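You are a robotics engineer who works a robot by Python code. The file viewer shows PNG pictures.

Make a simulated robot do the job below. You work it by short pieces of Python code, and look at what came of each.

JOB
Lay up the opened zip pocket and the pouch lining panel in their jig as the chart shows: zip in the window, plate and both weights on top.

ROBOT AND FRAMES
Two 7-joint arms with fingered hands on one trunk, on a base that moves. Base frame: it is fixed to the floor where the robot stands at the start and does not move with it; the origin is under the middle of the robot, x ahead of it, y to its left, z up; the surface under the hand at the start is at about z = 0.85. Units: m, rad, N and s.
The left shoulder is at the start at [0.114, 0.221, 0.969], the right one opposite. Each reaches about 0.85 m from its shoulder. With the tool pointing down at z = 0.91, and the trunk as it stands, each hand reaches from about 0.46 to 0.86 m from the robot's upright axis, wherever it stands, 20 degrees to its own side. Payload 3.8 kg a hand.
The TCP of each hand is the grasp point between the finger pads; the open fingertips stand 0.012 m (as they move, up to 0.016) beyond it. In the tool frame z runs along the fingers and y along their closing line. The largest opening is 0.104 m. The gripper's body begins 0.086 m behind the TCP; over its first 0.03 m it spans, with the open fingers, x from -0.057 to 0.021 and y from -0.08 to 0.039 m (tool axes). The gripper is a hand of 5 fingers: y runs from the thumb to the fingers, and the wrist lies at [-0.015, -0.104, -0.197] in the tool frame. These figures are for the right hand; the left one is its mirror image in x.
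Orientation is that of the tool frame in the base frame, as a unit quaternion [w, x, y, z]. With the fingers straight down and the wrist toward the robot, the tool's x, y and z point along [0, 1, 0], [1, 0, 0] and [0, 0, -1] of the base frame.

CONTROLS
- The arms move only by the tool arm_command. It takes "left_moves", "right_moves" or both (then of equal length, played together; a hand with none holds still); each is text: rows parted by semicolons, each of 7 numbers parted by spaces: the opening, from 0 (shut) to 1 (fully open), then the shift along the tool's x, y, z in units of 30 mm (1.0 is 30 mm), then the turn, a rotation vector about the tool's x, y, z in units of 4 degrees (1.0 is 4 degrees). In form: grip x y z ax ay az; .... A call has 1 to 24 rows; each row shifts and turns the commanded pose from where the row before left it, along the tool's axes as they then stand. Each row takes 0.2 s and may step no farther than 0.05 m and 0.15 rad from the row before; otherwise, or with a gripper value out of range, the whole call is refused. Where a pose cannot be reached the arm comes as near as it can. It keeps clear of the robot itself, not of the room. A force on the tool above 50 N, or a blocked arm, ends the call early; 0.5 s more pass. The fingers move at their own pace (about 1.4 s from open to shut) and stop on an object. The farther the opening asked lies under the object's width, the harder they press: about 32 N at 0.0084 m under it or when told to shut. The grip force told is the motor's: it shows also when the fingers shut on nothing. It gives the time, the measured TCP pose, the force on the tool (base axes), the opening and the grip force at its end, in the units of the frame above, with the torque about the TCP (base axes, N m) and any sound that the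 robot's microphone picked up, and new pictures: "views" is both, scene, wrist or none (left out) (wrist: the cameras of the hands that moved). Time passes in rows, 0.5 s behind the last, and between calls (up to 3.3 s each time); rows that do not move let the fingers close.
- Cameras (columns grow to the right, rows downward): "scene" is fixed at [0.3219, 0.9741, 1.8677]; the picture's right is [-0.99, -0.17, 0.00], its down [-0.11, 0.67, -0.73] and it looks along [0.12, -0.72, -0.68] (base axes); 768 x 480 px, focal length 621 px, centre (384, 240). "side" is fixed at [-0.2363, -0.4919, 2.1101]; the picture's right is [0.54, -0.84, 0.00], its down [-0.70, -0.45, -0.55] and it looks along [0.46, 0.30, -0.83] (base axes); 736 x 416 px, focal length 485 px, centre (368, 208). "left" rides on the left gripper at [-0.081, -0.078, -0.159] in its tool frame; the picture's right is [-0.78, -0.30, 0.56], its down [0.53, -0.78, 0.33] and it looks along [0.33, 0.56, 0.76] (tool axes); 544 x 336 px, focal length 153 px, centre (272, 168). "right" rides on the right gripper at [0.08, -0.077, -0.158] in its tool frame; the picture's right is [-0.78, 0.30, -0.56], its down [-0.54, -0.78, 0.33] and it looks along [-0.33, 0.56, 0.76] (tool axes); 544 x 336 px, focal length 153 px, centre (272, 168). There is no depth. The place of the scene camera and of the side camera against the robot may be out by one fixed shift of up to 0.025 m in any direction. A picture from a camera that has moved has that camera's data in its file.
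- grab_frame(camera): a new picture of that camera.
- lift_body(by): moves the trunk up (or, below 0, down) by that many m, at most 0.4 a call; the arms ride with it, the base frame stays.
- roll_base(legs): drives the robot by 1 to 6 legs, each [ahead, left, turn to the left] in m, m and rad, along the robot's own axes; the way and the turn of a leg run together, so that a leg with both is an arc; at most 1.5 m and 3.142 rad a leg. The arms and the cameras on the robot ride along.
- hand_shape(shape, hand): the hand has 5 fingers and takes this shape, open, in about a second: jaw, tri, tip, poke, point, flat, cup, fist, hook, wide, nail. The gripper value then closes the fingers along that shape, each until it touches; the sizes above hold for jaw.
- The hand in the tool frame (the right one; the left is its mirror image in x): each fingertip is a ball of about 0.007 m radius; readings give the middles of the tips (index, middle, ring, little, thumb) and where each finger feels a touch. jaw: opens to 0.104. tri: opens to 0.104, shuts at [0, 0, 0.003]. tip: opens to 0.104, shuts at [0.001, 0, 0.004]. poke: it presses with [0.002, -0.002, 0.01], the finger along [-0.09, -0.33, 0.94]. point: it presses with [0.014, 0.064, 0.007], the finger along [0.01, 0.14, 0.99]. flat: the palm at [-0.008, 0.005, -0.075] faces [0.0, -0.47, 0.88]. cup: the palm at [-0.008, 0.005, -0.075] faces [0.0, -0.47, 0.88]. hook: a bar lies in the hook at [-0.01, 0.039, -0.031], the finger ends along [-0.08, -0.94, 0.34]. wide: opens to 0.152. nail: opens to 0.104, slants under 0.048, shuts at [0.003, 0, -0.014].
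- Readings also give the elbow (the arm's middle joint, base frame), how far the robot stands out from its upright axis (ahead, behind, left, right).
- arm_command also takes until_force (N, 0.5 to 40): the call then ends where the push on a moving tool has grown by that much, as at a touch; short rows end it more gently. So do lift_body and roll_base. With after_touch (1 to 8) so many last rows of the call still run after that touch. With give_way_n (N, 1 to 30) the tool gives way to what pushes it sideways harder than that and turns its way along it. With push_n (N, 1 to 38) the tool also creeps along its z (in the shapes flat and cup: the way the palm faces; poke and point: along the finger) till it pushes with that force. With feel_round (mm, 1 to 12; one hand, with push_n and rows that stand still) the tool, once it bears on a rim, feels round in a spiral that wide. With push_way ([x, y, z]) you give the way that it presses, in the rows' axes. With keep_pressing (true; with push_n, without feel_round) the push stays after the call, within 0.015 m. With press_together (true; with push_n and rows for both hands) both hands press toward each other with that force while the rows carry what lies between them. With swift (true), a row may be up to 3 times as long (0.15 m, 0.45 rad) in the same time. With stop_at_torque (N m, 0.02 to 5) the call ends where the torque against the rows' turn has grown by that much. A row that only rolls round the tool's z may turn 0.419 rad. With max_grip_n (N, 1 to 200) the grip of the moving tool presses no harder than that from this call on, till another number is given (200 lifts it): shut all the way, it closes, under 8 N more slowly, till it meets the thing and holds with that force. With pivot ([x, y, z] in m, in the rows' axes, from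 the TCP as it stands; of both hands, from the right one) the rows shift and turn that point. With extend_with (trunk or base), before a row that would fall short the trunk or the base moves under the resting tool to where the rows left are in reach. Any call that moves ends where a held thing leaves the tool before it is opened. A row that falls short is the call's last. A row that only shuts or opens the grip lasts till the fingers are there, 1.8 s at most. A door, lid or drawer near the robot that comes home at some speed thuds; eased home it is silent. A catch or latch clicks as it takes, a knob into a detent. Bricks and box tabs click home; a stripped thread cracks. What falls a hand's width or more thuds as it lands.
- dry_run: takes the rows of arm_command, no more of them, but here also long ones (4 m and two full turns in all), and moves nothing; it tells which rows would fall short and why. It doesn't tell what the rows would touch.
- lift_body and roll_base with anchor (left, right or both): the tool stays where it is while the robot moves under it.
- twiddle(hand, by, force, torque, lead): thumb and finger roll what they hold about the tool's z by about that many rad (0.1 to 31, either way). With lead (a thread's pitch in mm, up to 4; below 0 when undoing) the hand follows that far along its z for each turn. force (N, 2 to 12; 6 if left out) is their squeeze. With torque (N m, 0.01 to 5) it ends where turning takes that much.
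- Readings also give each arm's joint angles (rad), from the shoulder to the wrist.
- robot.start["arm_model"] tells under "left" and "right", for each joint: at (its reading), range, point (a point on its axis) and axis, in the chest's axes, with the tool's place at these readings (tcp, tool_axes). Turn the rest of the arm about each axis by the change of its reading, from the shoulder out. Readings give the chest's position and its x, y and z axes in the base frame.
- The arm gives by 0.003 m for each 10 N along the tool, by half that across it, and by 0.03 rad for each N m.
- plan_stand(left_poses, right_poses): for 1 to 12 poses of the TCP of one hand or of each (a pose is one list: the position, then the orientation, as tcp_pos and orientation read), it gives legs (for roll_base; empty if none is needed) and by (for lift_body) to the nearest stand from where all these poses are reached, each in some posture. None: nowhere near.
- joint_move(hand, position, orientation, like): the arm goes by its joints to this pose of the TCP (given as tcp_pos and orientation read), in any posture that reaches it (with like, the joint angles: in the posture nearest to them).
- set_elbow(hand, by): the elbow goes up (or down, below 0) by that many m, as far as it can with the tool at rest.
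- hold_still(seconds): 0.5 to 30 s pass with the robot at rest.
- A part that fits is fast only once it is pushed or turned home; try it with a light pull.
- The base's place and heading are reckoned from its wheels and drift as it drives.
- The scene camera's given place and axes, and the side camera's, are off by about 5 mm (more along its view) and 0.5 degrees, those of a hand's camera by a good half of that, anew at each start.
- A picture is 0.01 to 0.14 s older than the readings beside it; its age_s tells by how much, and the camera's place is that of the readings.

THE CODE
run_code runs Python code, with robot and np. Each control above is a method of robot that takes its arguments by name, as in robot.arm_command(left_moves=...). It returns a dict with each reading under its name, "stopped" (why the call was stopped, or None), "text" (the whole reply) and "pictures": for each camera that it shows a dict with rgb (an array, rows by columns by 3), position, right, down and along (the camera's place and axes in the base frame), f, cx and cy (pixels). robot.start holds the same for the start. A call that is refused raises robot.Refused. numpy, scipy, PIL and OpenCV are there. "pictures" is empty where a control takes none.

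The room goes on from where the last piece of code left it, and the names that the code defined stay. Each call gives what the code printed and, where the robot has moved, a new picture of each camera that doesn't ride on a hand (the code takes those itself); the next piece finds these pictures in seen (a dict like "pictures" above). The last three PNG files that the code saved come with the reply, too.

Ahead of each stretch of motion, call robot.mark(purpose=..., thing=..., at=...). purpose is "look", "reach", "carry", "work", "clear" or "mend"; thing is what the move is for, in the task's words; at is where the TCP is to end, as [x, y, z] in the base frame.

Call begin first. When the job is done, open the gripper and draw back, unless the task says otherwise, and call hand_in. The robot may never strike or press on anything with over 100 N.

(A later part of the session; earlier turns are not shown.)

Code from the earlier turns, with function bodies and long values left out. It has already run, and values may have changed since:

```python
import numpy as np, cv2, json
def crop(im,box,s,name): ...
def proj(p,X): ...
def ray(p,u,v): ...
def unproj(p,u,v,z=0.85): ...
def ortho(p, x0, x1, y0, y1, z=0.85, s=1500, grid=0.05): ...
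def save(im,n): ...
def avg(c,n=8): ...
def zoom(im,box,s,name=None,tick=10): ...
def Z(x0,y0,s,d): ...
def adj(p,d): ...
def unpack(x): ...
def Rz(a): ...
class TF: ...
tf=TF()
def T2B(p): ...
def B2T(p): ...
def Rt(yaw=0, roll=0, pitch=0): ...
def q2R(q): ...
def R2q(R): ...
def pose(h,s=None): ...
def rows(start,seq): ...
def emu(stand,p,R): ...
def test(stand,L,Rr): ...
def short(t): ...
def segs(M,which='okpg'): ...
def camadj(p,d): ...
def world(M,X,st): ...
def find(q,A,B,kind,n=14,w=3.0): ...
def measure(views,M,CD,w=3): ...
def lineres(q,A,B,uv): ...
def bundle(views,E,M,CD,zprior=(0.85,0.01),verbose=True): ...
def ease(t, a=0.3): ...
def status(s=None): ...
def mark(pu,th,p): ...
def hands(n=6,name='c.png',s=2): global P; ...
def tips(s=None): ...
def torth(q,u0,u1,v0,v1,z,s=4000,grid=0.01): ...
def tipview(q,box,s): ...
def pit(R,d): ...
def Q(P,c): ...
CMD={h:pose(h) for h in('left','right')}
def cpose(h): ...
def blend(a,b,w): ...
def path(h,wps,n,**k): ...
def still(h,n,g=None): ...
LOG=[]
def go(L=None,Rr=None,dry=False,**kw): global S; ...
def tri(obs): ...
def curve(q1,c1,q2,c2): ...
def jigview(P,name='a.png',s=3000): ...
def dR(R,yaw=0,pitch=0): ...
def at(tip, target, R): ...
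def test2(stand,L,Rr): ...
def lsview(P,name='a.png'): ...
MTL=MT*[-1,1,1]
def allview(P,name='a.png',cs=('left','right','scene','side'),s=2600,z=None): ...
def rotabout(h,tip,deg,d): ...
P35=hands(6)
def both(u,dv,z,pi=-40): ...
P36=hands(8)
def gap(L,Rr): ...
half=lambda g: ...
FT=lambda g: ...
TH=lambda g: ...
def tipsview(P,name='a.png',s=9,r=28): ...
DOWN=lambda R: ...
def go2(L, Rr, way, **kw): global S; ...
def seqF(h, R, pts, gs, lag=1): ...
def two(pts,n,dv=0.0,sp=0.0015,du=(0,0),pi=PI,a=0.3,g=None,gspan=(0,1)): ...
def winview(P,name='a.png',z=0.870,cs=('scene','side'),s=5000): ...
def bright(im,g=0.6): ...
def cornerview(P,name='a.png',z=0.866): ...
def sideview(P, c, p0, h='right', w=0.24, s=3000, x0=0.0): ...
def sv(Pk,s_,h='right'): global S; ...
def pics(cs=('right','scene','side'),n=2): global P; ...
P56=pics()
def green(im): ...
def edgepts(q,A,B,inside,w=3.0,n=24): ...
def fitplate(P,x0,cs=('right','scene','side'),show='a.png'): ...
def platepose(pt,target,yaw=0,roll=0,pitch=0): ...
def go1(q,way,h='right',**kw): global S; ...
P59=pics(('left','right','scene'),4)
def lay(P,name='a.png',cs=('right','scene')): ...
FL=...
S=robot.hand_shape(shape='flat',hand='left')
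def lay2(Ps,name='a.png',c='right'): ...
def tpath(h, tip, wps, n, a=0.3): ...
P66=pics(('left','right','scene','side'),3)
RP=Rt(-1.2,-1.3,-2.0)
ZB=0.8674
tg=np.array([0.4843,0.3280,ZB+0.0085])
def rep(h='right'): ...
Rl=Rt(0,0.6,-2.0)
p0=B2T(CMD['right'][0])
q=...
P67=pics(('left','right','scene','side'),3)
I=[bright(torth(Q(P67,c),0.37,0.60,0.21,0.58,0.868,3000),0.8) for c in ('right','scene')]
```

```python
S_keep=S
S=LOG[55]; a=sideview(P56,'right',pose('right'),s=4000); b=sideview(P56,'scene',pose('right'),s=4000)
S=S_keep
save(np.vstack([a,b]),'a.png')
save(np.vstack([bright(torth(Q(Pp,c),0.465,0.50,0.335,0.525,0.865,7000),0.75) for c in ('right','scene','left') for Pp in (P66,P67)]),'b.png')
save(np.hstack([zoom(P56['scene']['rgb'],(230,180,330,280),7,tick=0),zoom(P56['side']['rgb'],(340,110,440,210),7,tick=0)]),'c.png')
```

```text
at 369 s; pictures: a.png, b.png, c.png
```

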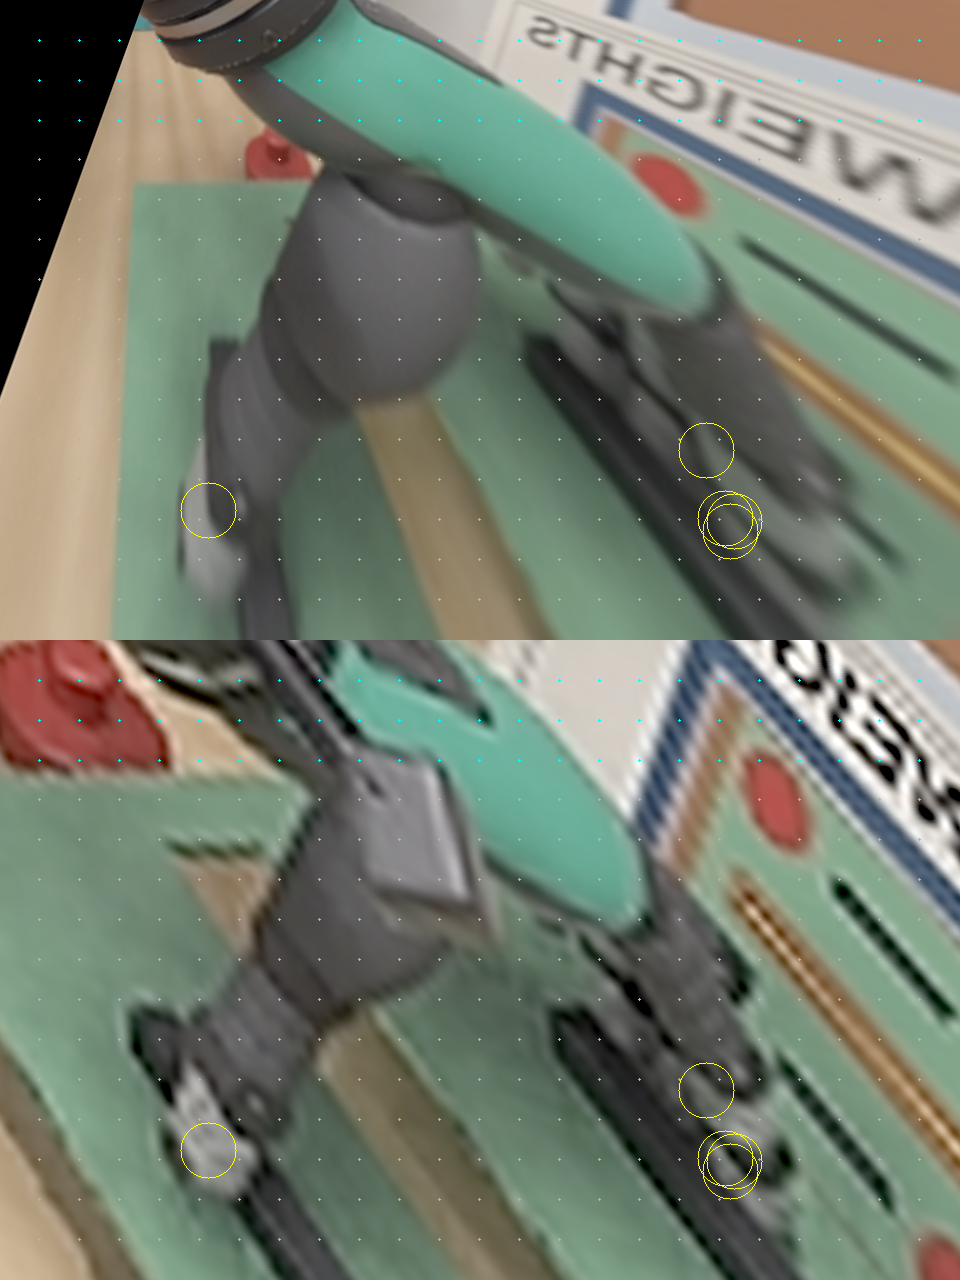

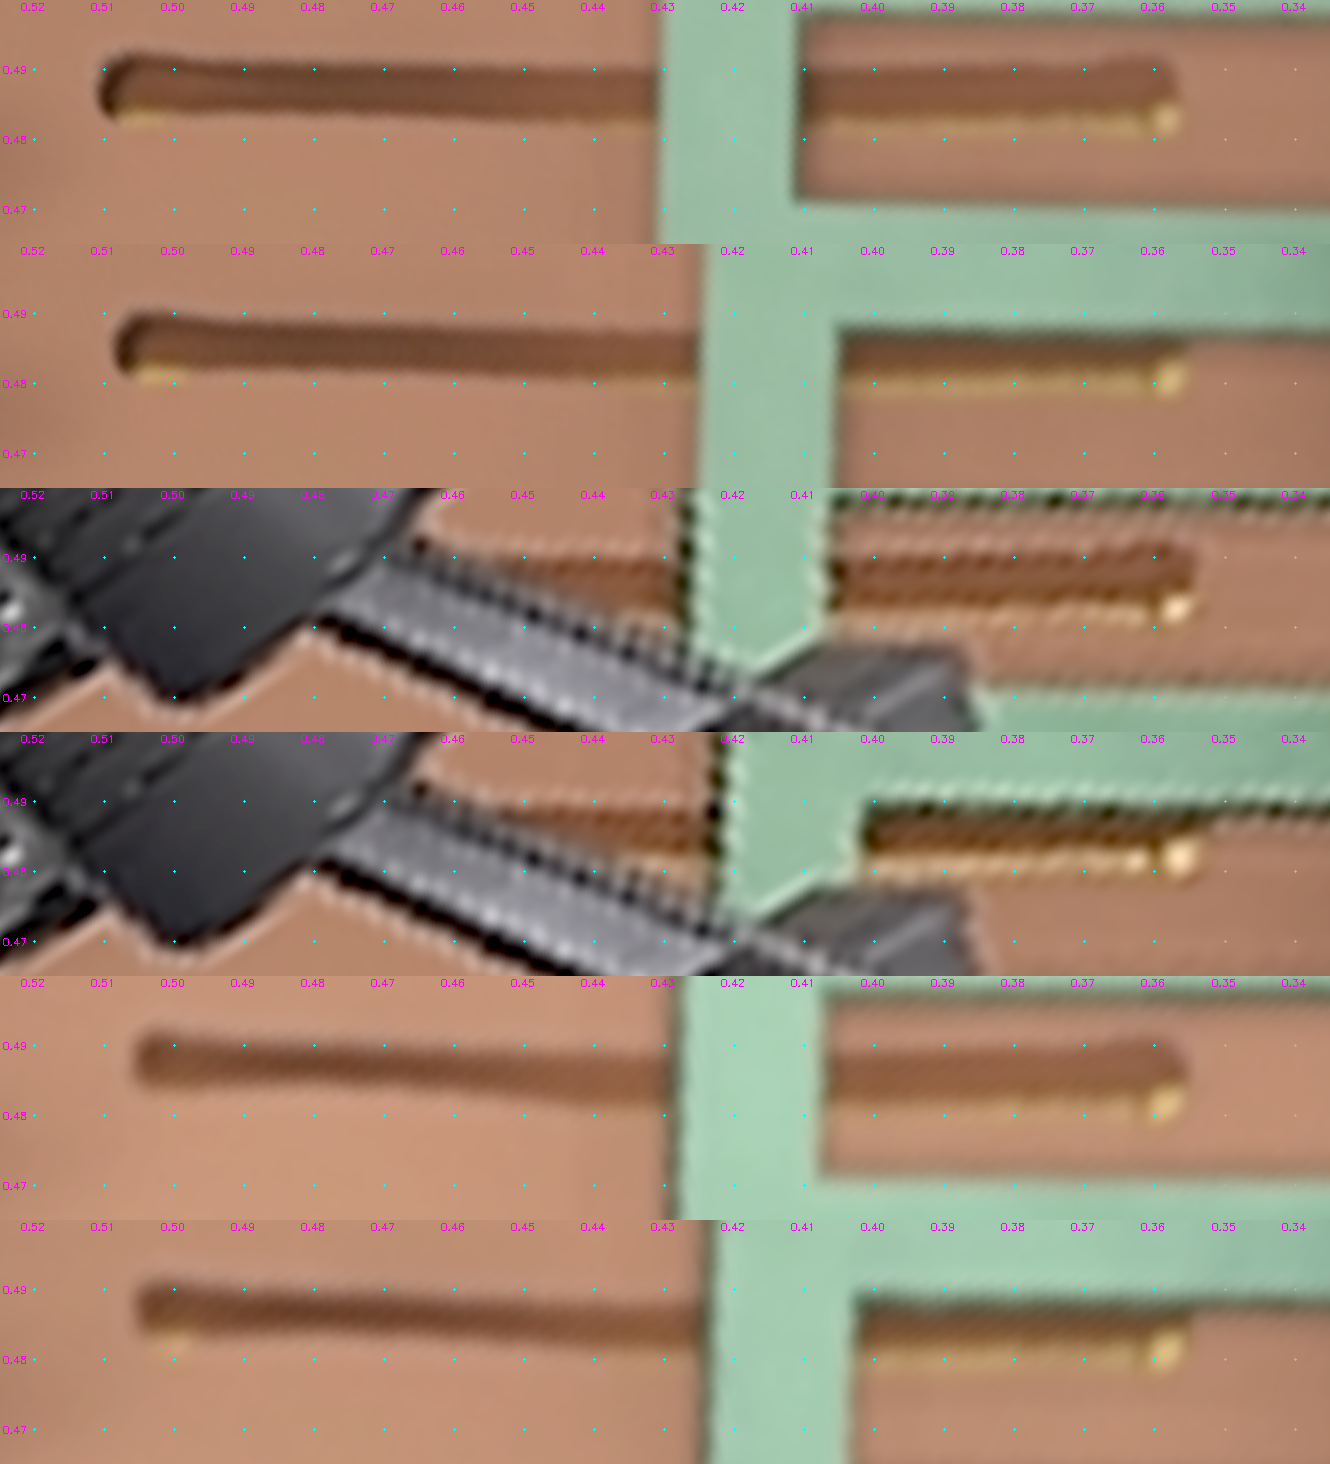

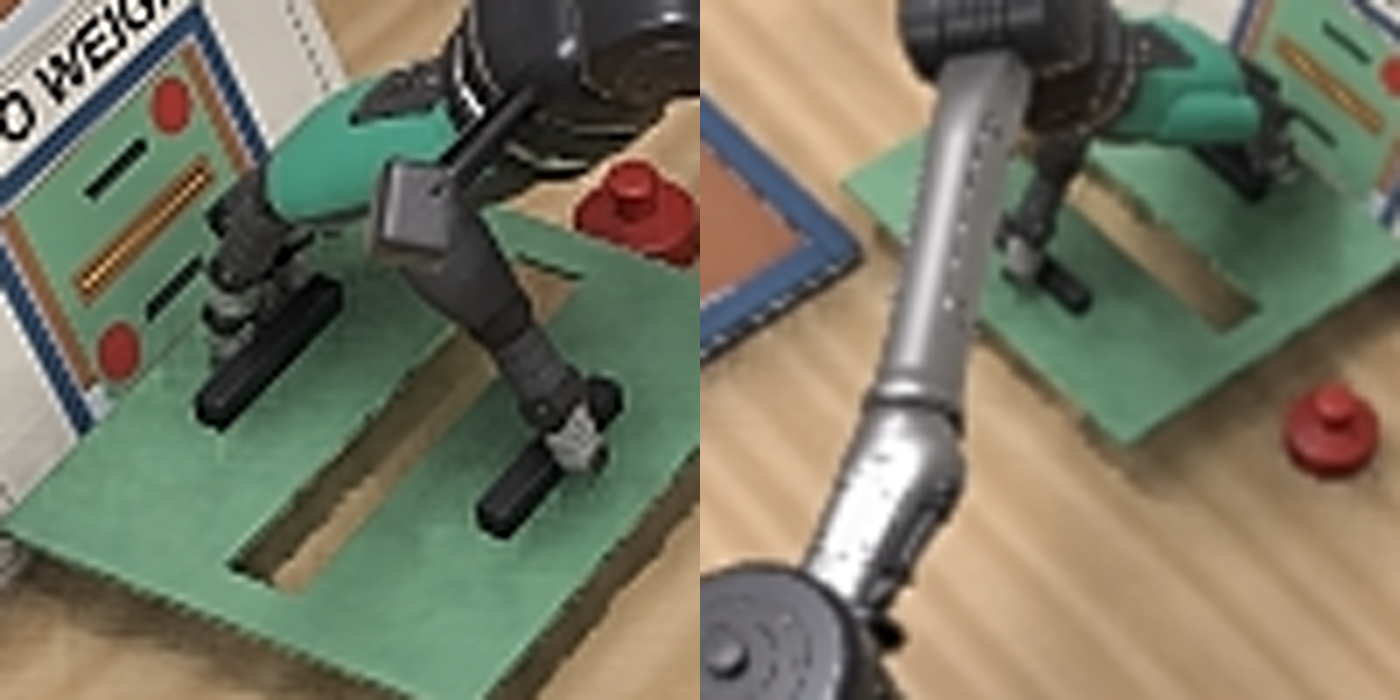

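```python
def prof(P,c,u0,u1,v0,v1,z=0.864,s=10000):
    im=torth(Q(P,c),u0,u1,v0,v1,z,s,grid=0).astype(float)
    return u1-(np.arange(im.shape[0])+.5)/s, im.mean(1)
def edge(P,c,u0,u1,v0,v1,ch=lambda m:m[:,0]-m[:,2],z=0.864):
    u,m=prof(P,c,u0,u1,v0,v1,z); y=ch(m); a,b=y[:8].mean(),y[-8:].mean()
    f=np.clip((y-a)/(b-a),0,1)
    return round(float(u1-(1-f).sum()/10000),4)
for c in('scene','left','right'):
    for nm,Pp in(('66',P66),('67',P67)):
        print(c,nm,'pocket near(left notch)',edge(Pp,c,0.391,0.404,0.521,0.529),'panel near v.50',edge(Pp,c,0.387,0.403,0.47,0.51),'v.45',edge(Pp,c,0.387,0.403,0.44,0.46),'notch',edge(Pp,c,0.413,0.428,0.540,0.546),'far L',edge(Pp,c,0.568,0.586,0.53,0.545) ,'far M',edge(Pp,c,0.568,0.586,0.44,0.47))
save(np.vstack([np.hstack([bright(torth(Q(Pp,c),0.38,0.43,0.44,0.565,0.864,5500),0.75) for Pp in (P66,P67)]) for c in('left','scene')]+[np.hstack([bright(torth(Q(Pp,c),0.555,0.595,0.44,0.565,0.864,5500),0.75) for Pp in (P66,P67)]) for c in('left','right')]),'a.png')
```

```text
scene 66 pocket near(left notch) 0.3962 panel near v.50 0.3952 v.45 0.3933 notch 0.4215 far L 0.5789 far M 0.5785
scene 67 pocket near(left notch) 0.3959 panel near v.50 0.3949 v.45 0.393 notch 0.4209 far L 0.5786 far M 0.5778
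left 66 pocket near(left notch) 0.3952 panel near v.50 0.3944 v.45 0.3932 notch 0.4206 far L 0.5785 far M 0.5785
left 67 pocket near(left notch) 0.395 panel near v.50 0.3941 v.45 0.3927 notch 0.42 far L 0.5771 far M 0.5777
code132:6: RuntimeWarning: invalid value encountered in divide
  f=np.clip((y-a)/(b-a),0,1)
right 66 pocket near(left notch) nan panel near v.50 0.3959 v.45 0.3938 notch nan far L 0.5792 far M 0.5796
right 67 pocket near(left notch) nan panel near v.50 0.3943 v.45 0.3925 notch nan far L 0.5758 far M 0.5765
at 369 s; pictures: a.png
```

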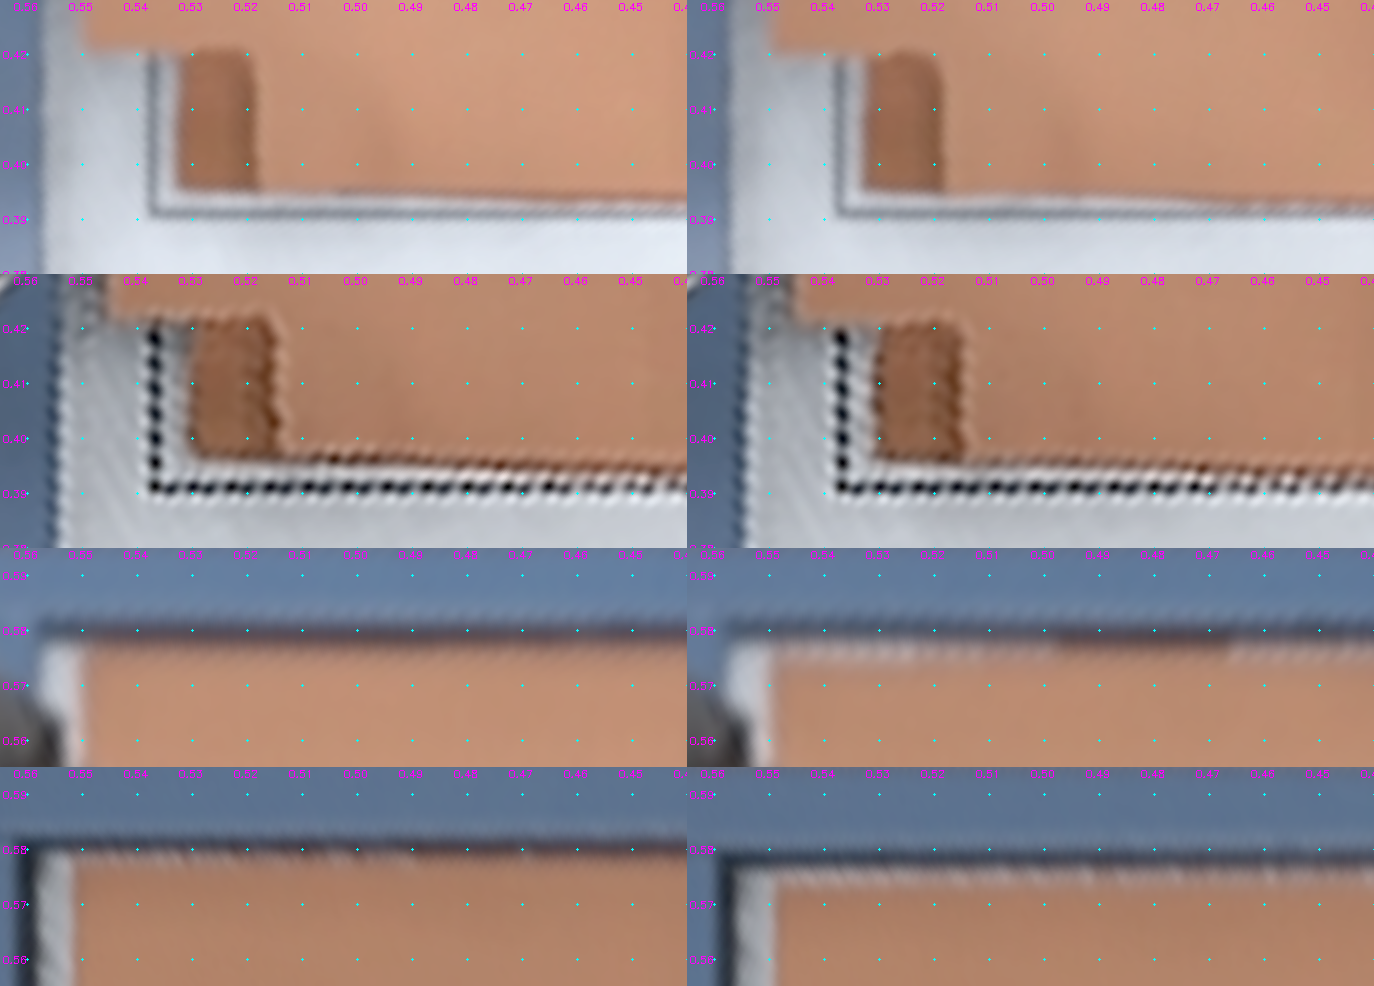

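```python
RF=Rt(-55,-1.5,-5)
tip=np.array([0.534,0.439,0.8735])
q=tpath('left',MTL,[([0.527,0.51,0.897],Rt(-42,-1,5)),(tip+[0,0.012,0.014],RF),(tip,RF)],10)
for g,p,R in q[::3]: print([B2T(p+R@f).round(3).tolist() for f in FL])
print('gap',gap(q,still('right',10))); go(q,None,dry=True)
mark('mend','pouch lining panel',B2T(q[-1][1]))
go(q,None); rep('left')
P68=pics(('left','right','scene'),3)
save(np.vstack([bright(torth(Q(P68,c),0.38,0.595,0.30,0.575,0.865,3200),0.8) for c in ('right','left')]),'a.png')
```

```text
[[0.503, 0.553, 0.907], [0.52, 0.568, 0.897], [0.525, 0.591, 0.904], [0.518, 0.62, 0.921], [0.461, 0.543, 0.937]]
[[0.505, 0.513, 0.905], [0.525, 0.524, 0.896], [0.534, 0.546, 0.902], [0.53, 0.577, 0.916], [0.459, 0.513, 0.931]]
[[0.509, 0.461, 0.898], [0.532, 0.466, 0.891], [0.545, 0.487, 0.895], [0.547, 0.519, 0.905], [0.463, 0.474, 0.918]]
[[0.51, 0.435, 0.879], [0.534, 0.438, 0.873], [0.548, 0.458, 0.876], [0.552, 0.491, 0.885], [0.464, 0.451, 0.897]]
gap 0.17150494861727264
left max step 0.019
every row is in reach
t 371.0 stopped: None
left tcp [0.4646 0.5149 0.8471] ypr [-54.9  -1.6  -4.7] F [ 0.6953 -0.1911  0.6   ] T [-0.0221  0.0032 -0.01  ] w 0.0961 gf 0.1
   index [0.5102 0.4325 0.8792] thumb [0.4643 0.4497 0.8994] tool [-0.0109  0.096  -0.0239] [-0.0392  0.0573 -0.0466] q [1.101, 1.127, -0.403, 2.011, 1.646, -1.349, -0.274]
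right tcp [0.4832 0.3134 0.8981] ypr [-0.5 -0.2 -2.3] F [-0.0013 -0.6325  0.4   ] T [-0.0411 -0.0031  0.03  ] w 0.0 gf 20.2
   index [0.4875 0.3191 0.8938] thumb [0.4808 0.3131 0.8969] tool [0.0058 0.0041 0.0044] [-0.0003 -0.0024  0.0011] q [2.436, 0.443, -1.712, 1.909, -1.81, 1.431, -1.639]
  > left joints allow a turn about the tool's z of: [2.793, -3.316]
 tips [[0.5102, 0.4325, 0.8792], [0.532, 0.4385, 0.8699], [0.5467, 0.4562, 0.8786], [0.5512, 0.4878, 0.8879], [0.4643, 0.4497, 0.8994]]
at 371 s; pictures: scene, side, a.png
```

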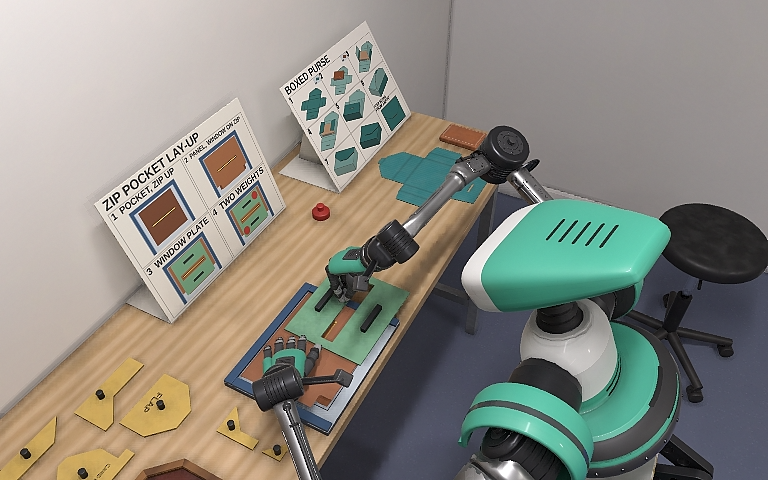

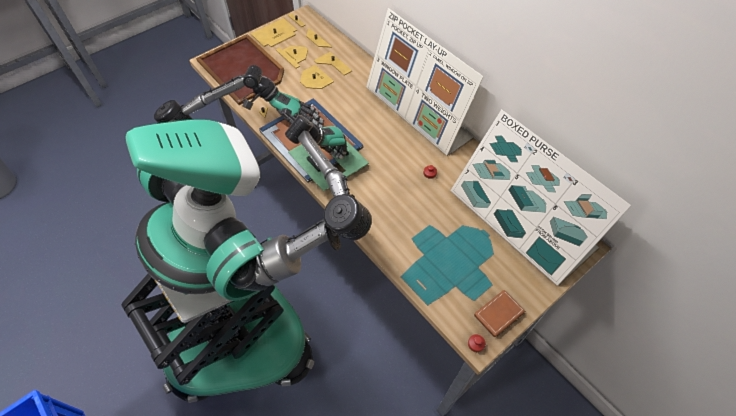

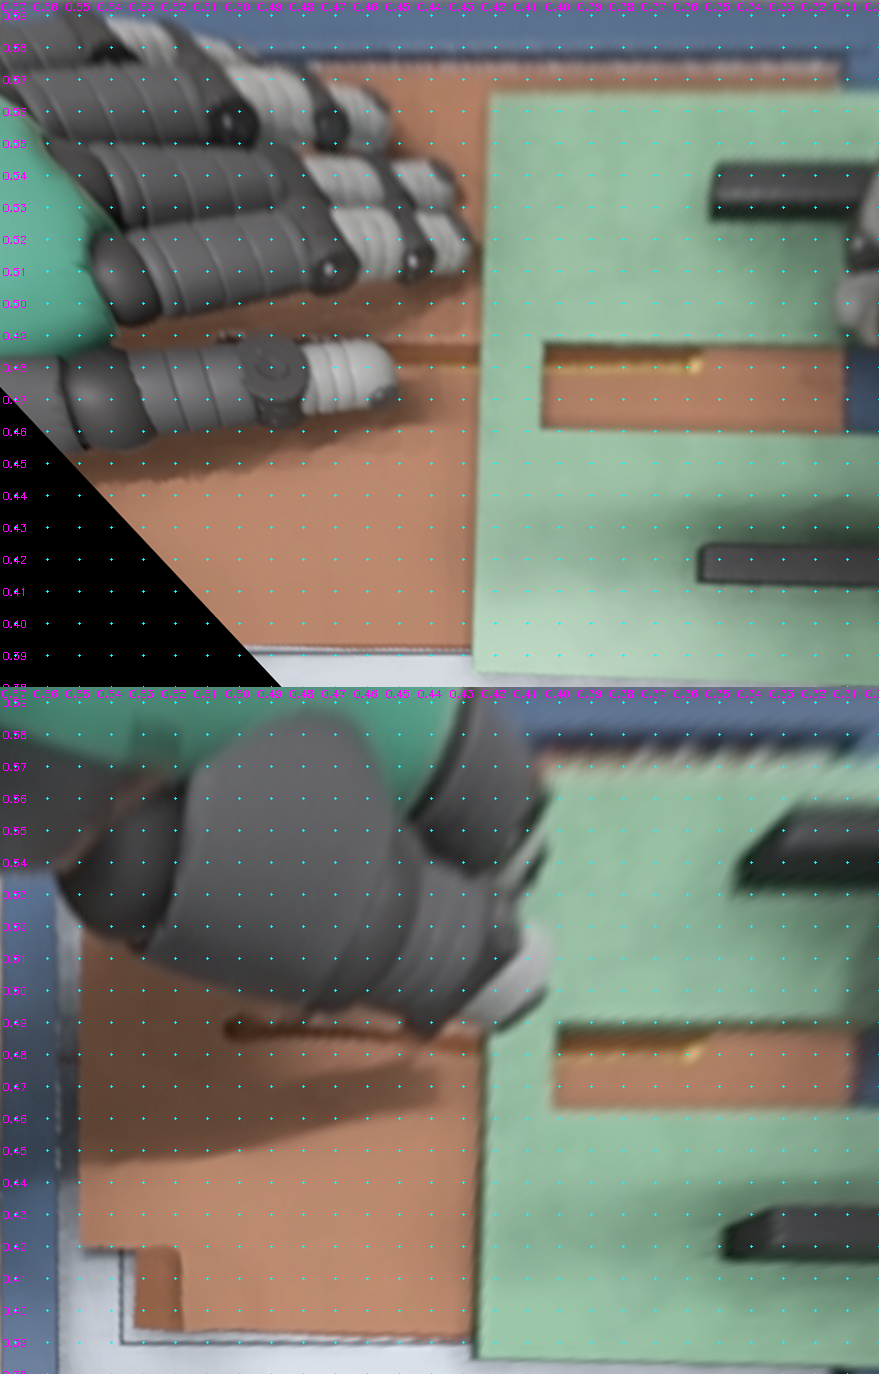

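```python
print(S['left_fingertips'])
t3=B2T(CMD['left'][0])
q=still('left',3)+path('left',[(t3+[-0.0045,0,0],CMD['left'][1])],4)
mark('mend','pouch lining panel',t3+[-0.0045,0,0])
go1(q,DOWN(RF),h='left',push_n=2.5); rep('left')
P69=pics(('left','right','scene'),3)
def cmp(Pa,Pb,name='a.png'):
    r1=np.hstack([bright(torth(Q(Pp,'right'),0.465,0.50,0.345,0.455,0.865,6300),0.75) for Pp in (Pa,Pb)])
    r2=np.hstack([bright(torth(Q(Pp,'scene'),0.465,0.50,0.345,0.455,0.865,6300),0.75) for Pp in (Pa,Pb)])
    r3=np.hstack([bright(torth(Q(Pp,'right'),0.555,0.59,0.345,0.455,0.865,6300),0.75) for Pp in (Pa,Pb)])
    r4=np.hstack([bright(torth(Q(Pp,'left'),0.38,0.43,0.45,0.56,0.864,6300),0.75) for Pp in (Pa,Pb)])
    r5=np.hstack([bright(torth(Q(Pp,'left'),0.465,0.50,0.41,0.52,0.865,6300),0.75) for Pp in (Pa,Pb)])
    w=min(r.shape[1] for r in(r1,r2,r3,r4,r5)); save(np.vstack([r[:,:w] for r in(r3,r1,r2,r5,r4)]),name)
cmp(P68,P69)
```

```text
[[-0.0109, 0.096, -0.0239], [0.0106, 0.1028, -0.0147], [0.0326, 0.0976, -0.0244], [0.0541, 0.0752, -0.0363], [-0.0392, 0.0573, -0.0466]]
t 372.8 stopped: None
left tcp [0.4609 0.5155 0.8419] ypr [-54.9  -1.6  -4.7] F [0.3169 0.3156 1.3   ] T [-0.0981 -0.0536  0.01  ] w 0.0961 gf 0.1
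   index [0.5066 0.4331 0.874 ] thumb [0.4606 0.4503 0.8942] tool [-0.0109  0.096  -0.0239] [-0.0392  0.0573 -0.0466] q [1.065, 1.148, -0.391, 2.03, 1.649, -1.321, -0.278]
right tcp [0.4832 0.3135 0.8981] ypr [-0.5 -0.2 -2.3] F [-0.0949 -0.0314  0.6   ] T [-0.0063  0.019  -0.01  ] w 0.0 gf 19.6
   index [0.4875 0.3192 0.8938] thumb [0.4808 0.3132 0.8969] tool [0.0058 0.0041 0.0044] [-0.0003 -0.0024  0.0011] q [2.436, 0.443, -1.712, 1.909, -1.81, 1.431, -1.639]
  > left joints allow a turn about the tool's z of: [2.793, -3.316]
 tips [[0.5066, 0.4331, 0.874], [0.5309, 0.4362, 0.8703], [0.5431, 0.4568, 0.8734], [0.5475, 0.4884, 0.8827], [0.4606, 0.4503, 0.8942]]
at 373 s; pictures: scene, side, a.png
```

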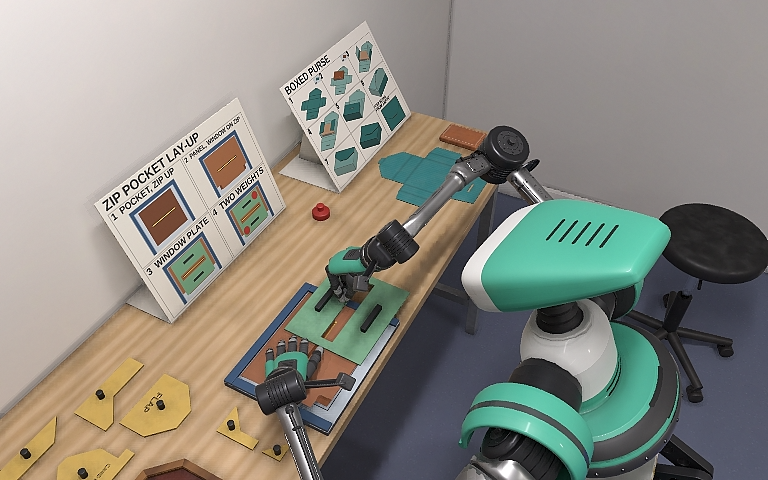

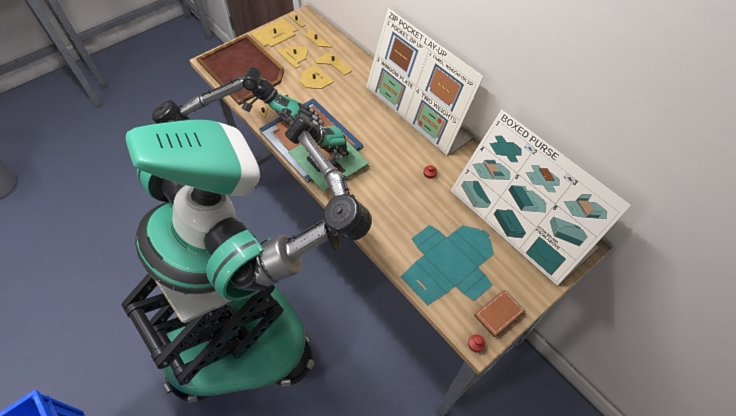

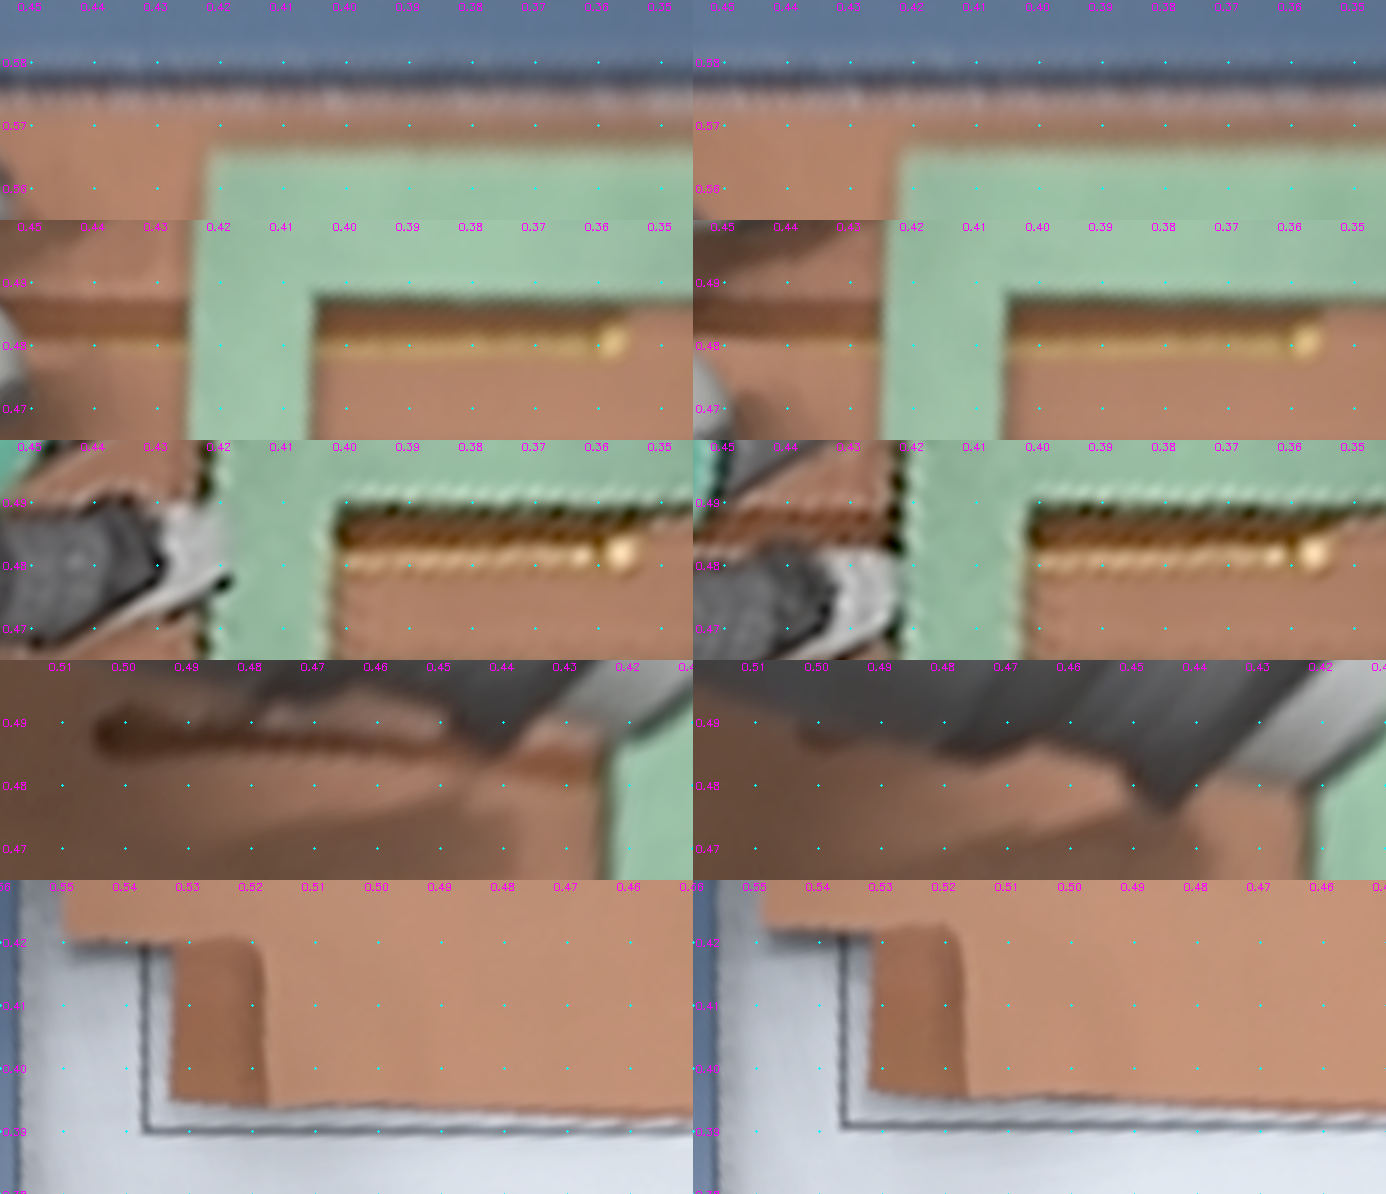

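```python
t3=B2T(CMD['left'][0])
q=still('left',4)+path('left',[(t3+[-0.005,0.001,0],CMD['left'][1])],4)
mark('mend','pouch lining panel',t3+[-0.005,0.001,0])
go1(q,DOWN(RF),h='left',push_n=3.5); rep('left')
P70=pics(('left','right','scene'),3)
cmp(P69,P70)
```

```text
t 374.9 stopped: None
left tcp [0.4571 0.5162 0.8398] ypr [-54.7  -1.5  -5.3] F [ 1.5811 -0.0032  3.4   ] T [-0.2502 -0.1987  0.12  ] w 0.0961 gf 0.1
   index [0.5029 0.4341 0.8728] thumb [0.4567 0.4513 0.8925] tool [-0.0109  0.096  -0.0239] [-0.0392  0.0573 -0.0466] q [1.028, 1.176, -0.37, 2.053, 1.663, -1.293, -0.279]
right tcp [0.4832 0.3131 0.898 ] ypr [-0.5 -0.  -2.2] F [ 0.4413 -0.6966 -0.1   ] T [0.0158 0.0158 0.01  ] w 0.0 gf 20.3
   index [0.4875 0.3189 0.8938] thumb [0.4808 0.3129 0.8968] tool [0.0058 0.0041 0.0044] [-0.0003 -0.0024  0.0011] q [2.436, 0.443, -1.712, 1.909, -1.81, 1.429, -1.639]
  > left joints allow a turn about the tool's z of: [2.793, -3.316]
 tips [[0.5029, 0.4341, 0.8728], [0.527, 0.438, 0.8702], [0.5393, 0.458, 0.8723], [0.5435, 0.4897, 0.8815], [0.4567, 0.4513, 0.8925]]
at 375 s; pictures: scene, side, a.png
```

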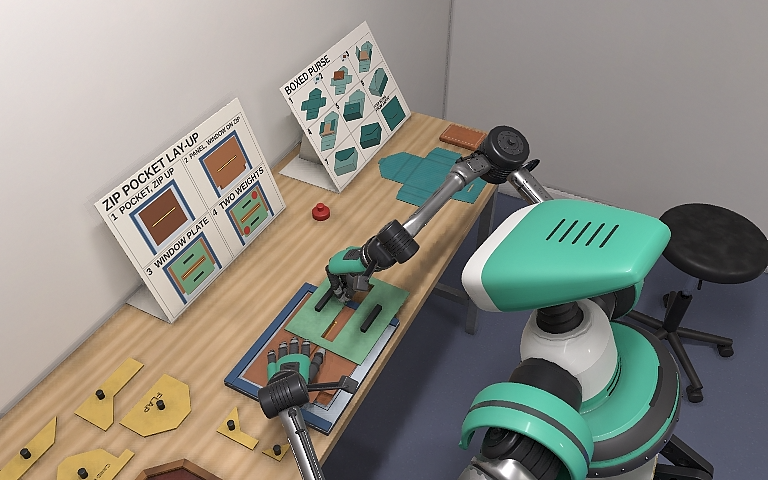

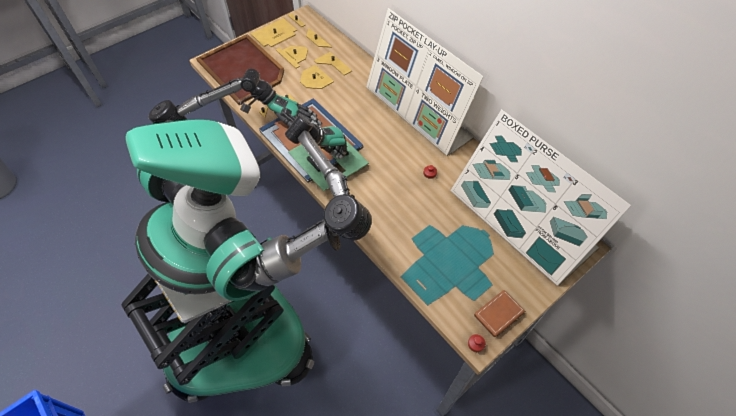

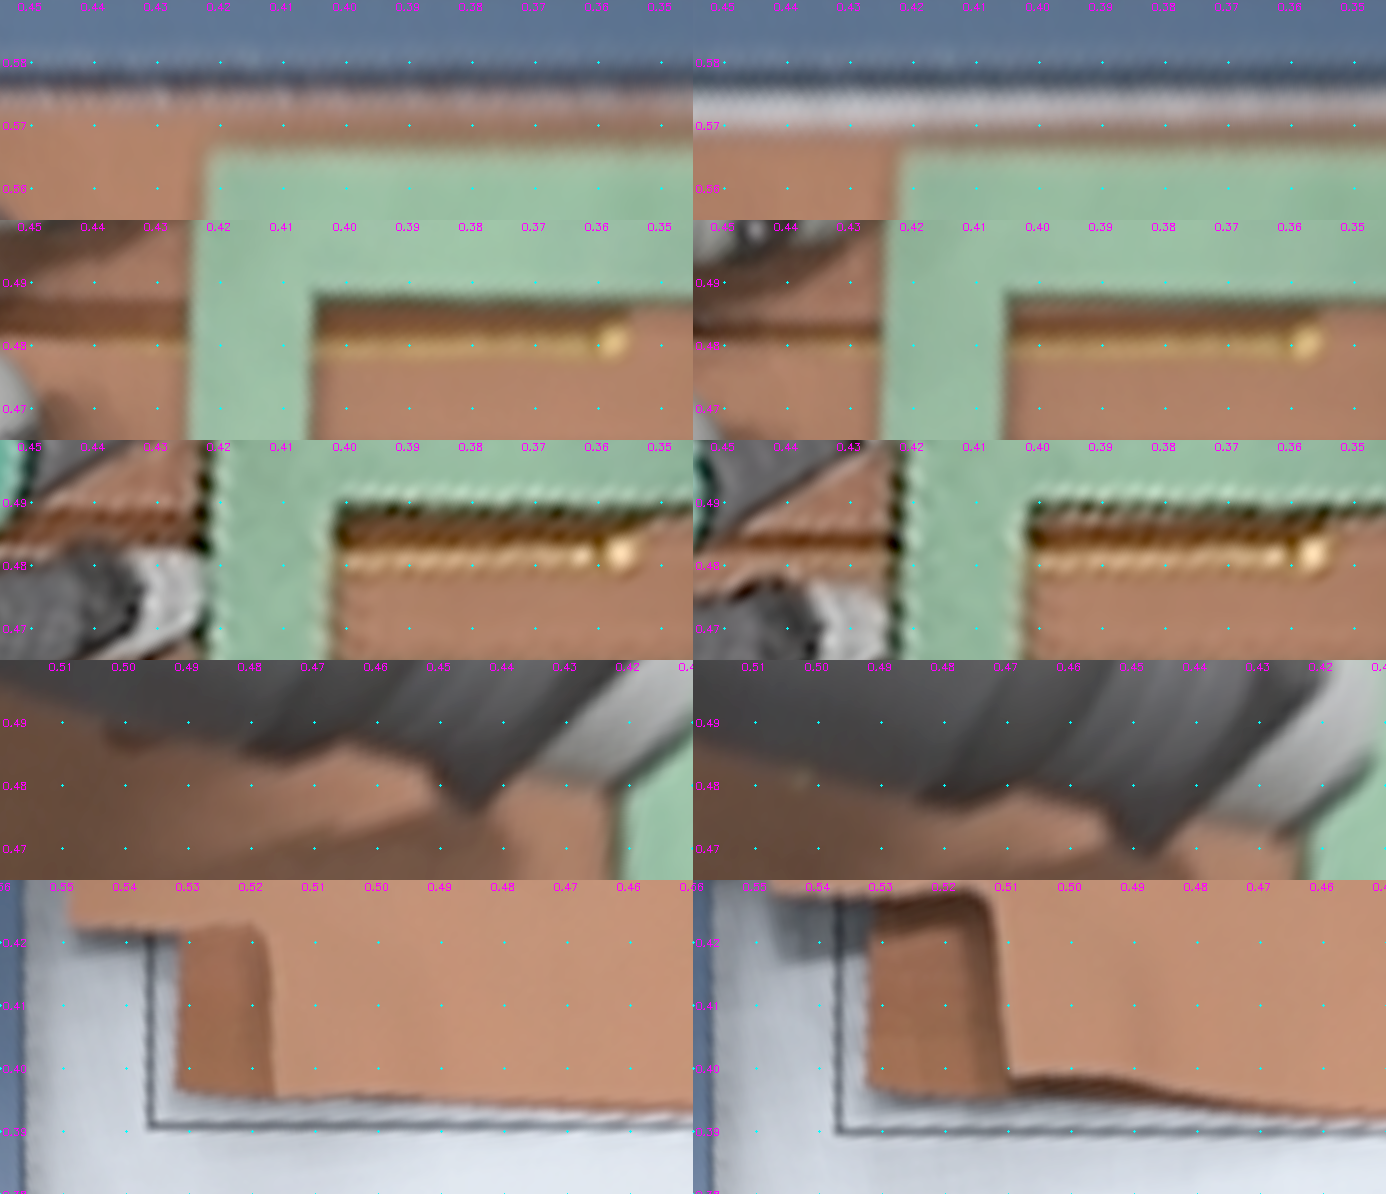

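```python
P70['side']=avg('side',3)
save(np.vstack([bright(torth(Q(P70,c),0.38,0.595,0.30,0.575,0.865,3200),0.8) for c in ('right','left')]),'a.png')
save(np.vstack([np.hstack([zoom(Pp['left']['rgb'],(250,60,460,260),3,tick=0) for Pp in(P69,P70)]),np.hstack([zoom(Pp['right']['rgb'],(20,30,230,230),3,tick=0) for Pp in(P69,P70)])]),'b.png')
save(np.hstack([zoom(Pp['scene']['rgb'],(240,290,380,430),5,tick=0) for Pp in(P69,P70)]),'c.png')
```

```text
at 375 s; pictures: a.png, b.png, c.png
```

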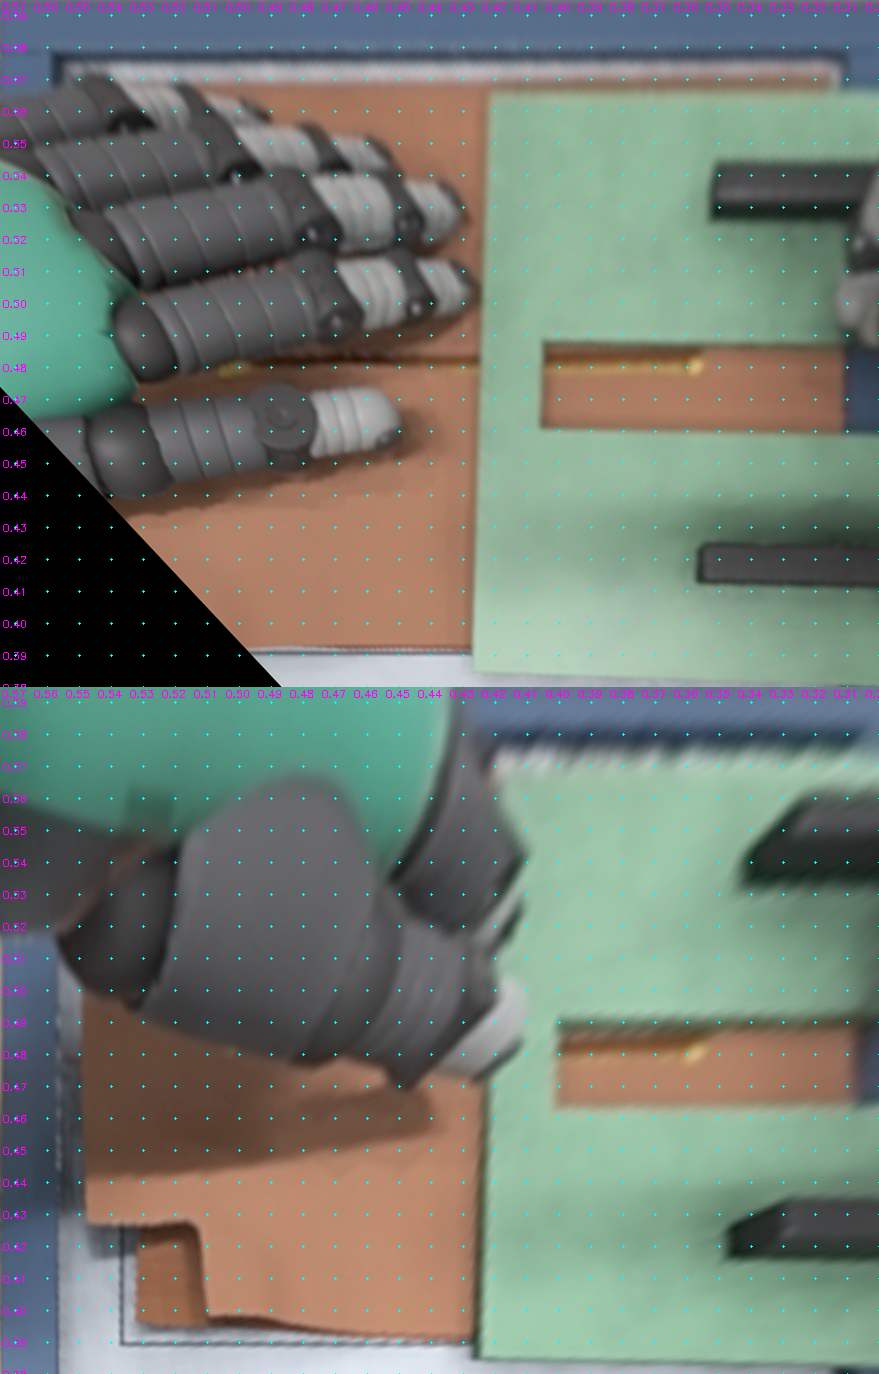

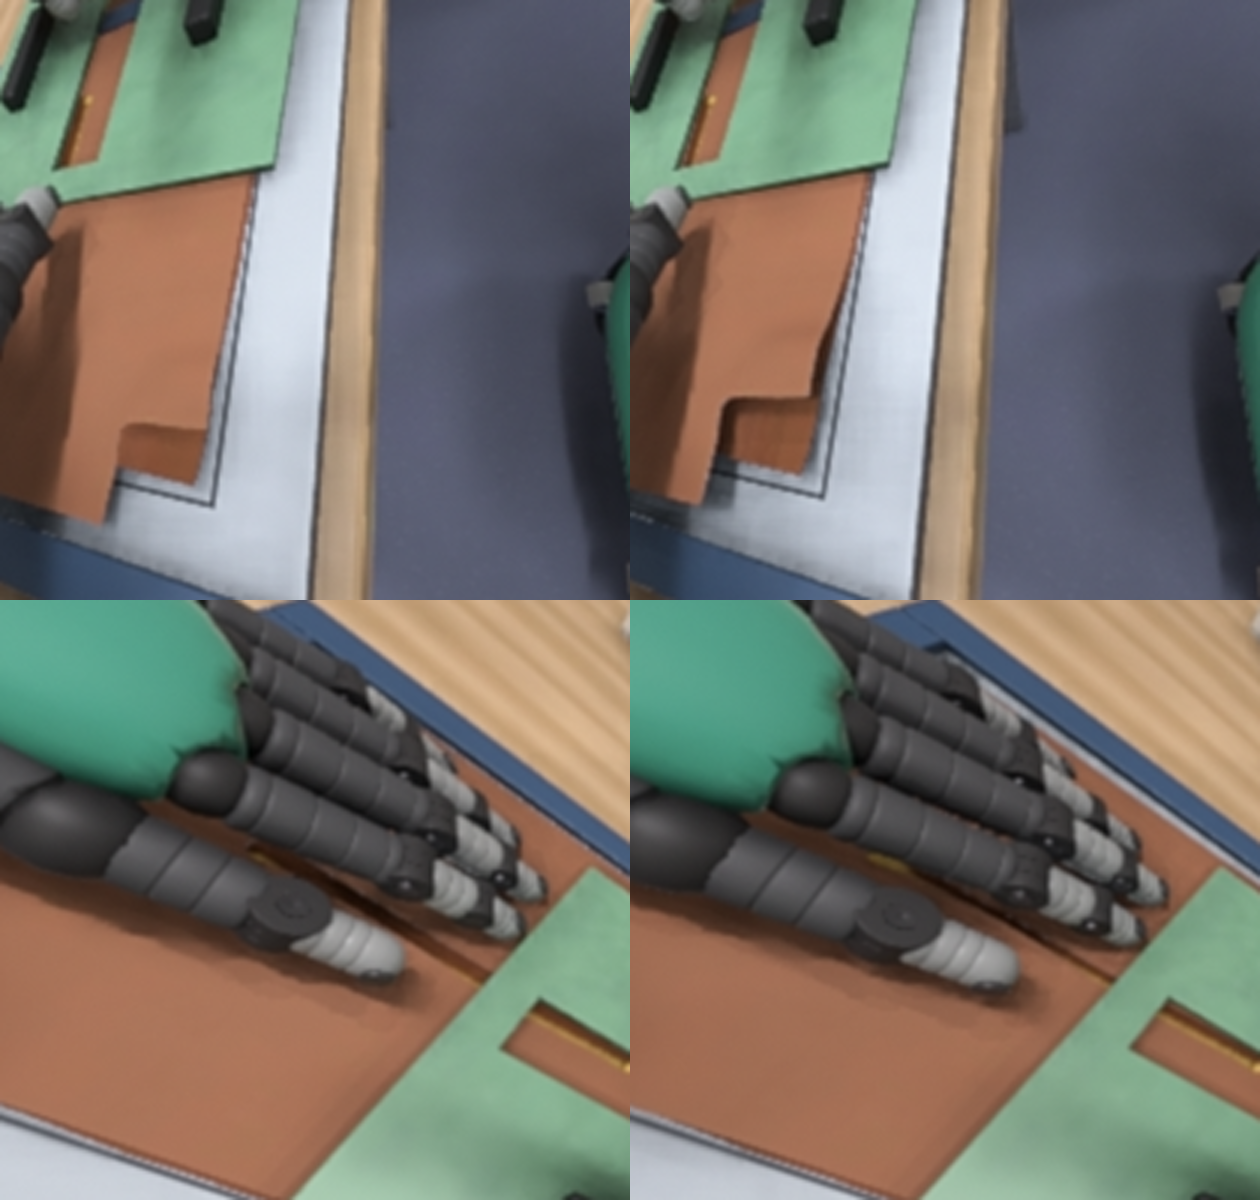

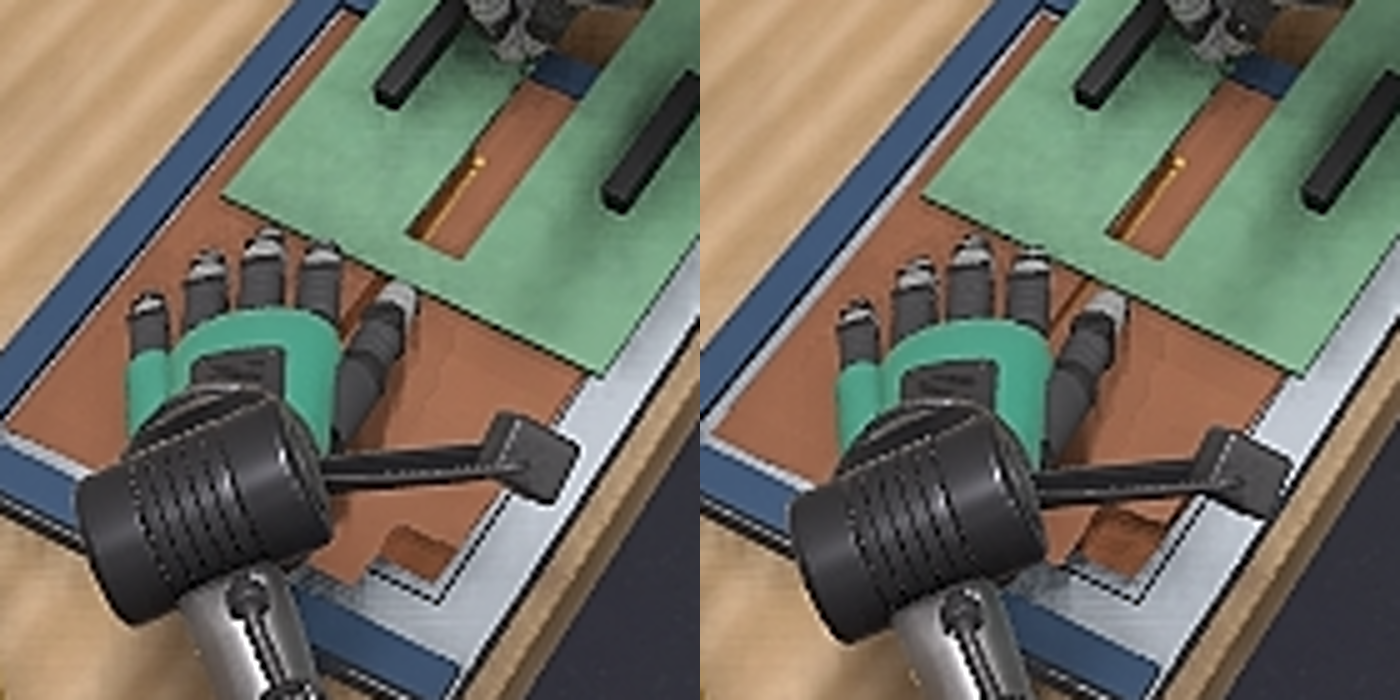

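```python
for k in ('P33','P34','P35','P36'):
    print(k,list(globals()[k].keys()) if k in globals() else None)
save(np.vstack([bright(torth(Q(Pp,c),0.46,0.50,0.335,0.525,0.864,7000),0.75) for Pp,c in((P35,'scene'),(P35,'side'),(P36,'scene'),(P59,'right'),(P70,'right'))]),'a.png')
```

```text
P33 ['scene', 'side', 'left', 'right']
P34 ['scene', 'side', 'left', 'right']
P35 ['scene', 'side', 'left', 'right']
P36 ['scene', 'side', 'left', 'right']
at 375 s; pictures: a.png
```

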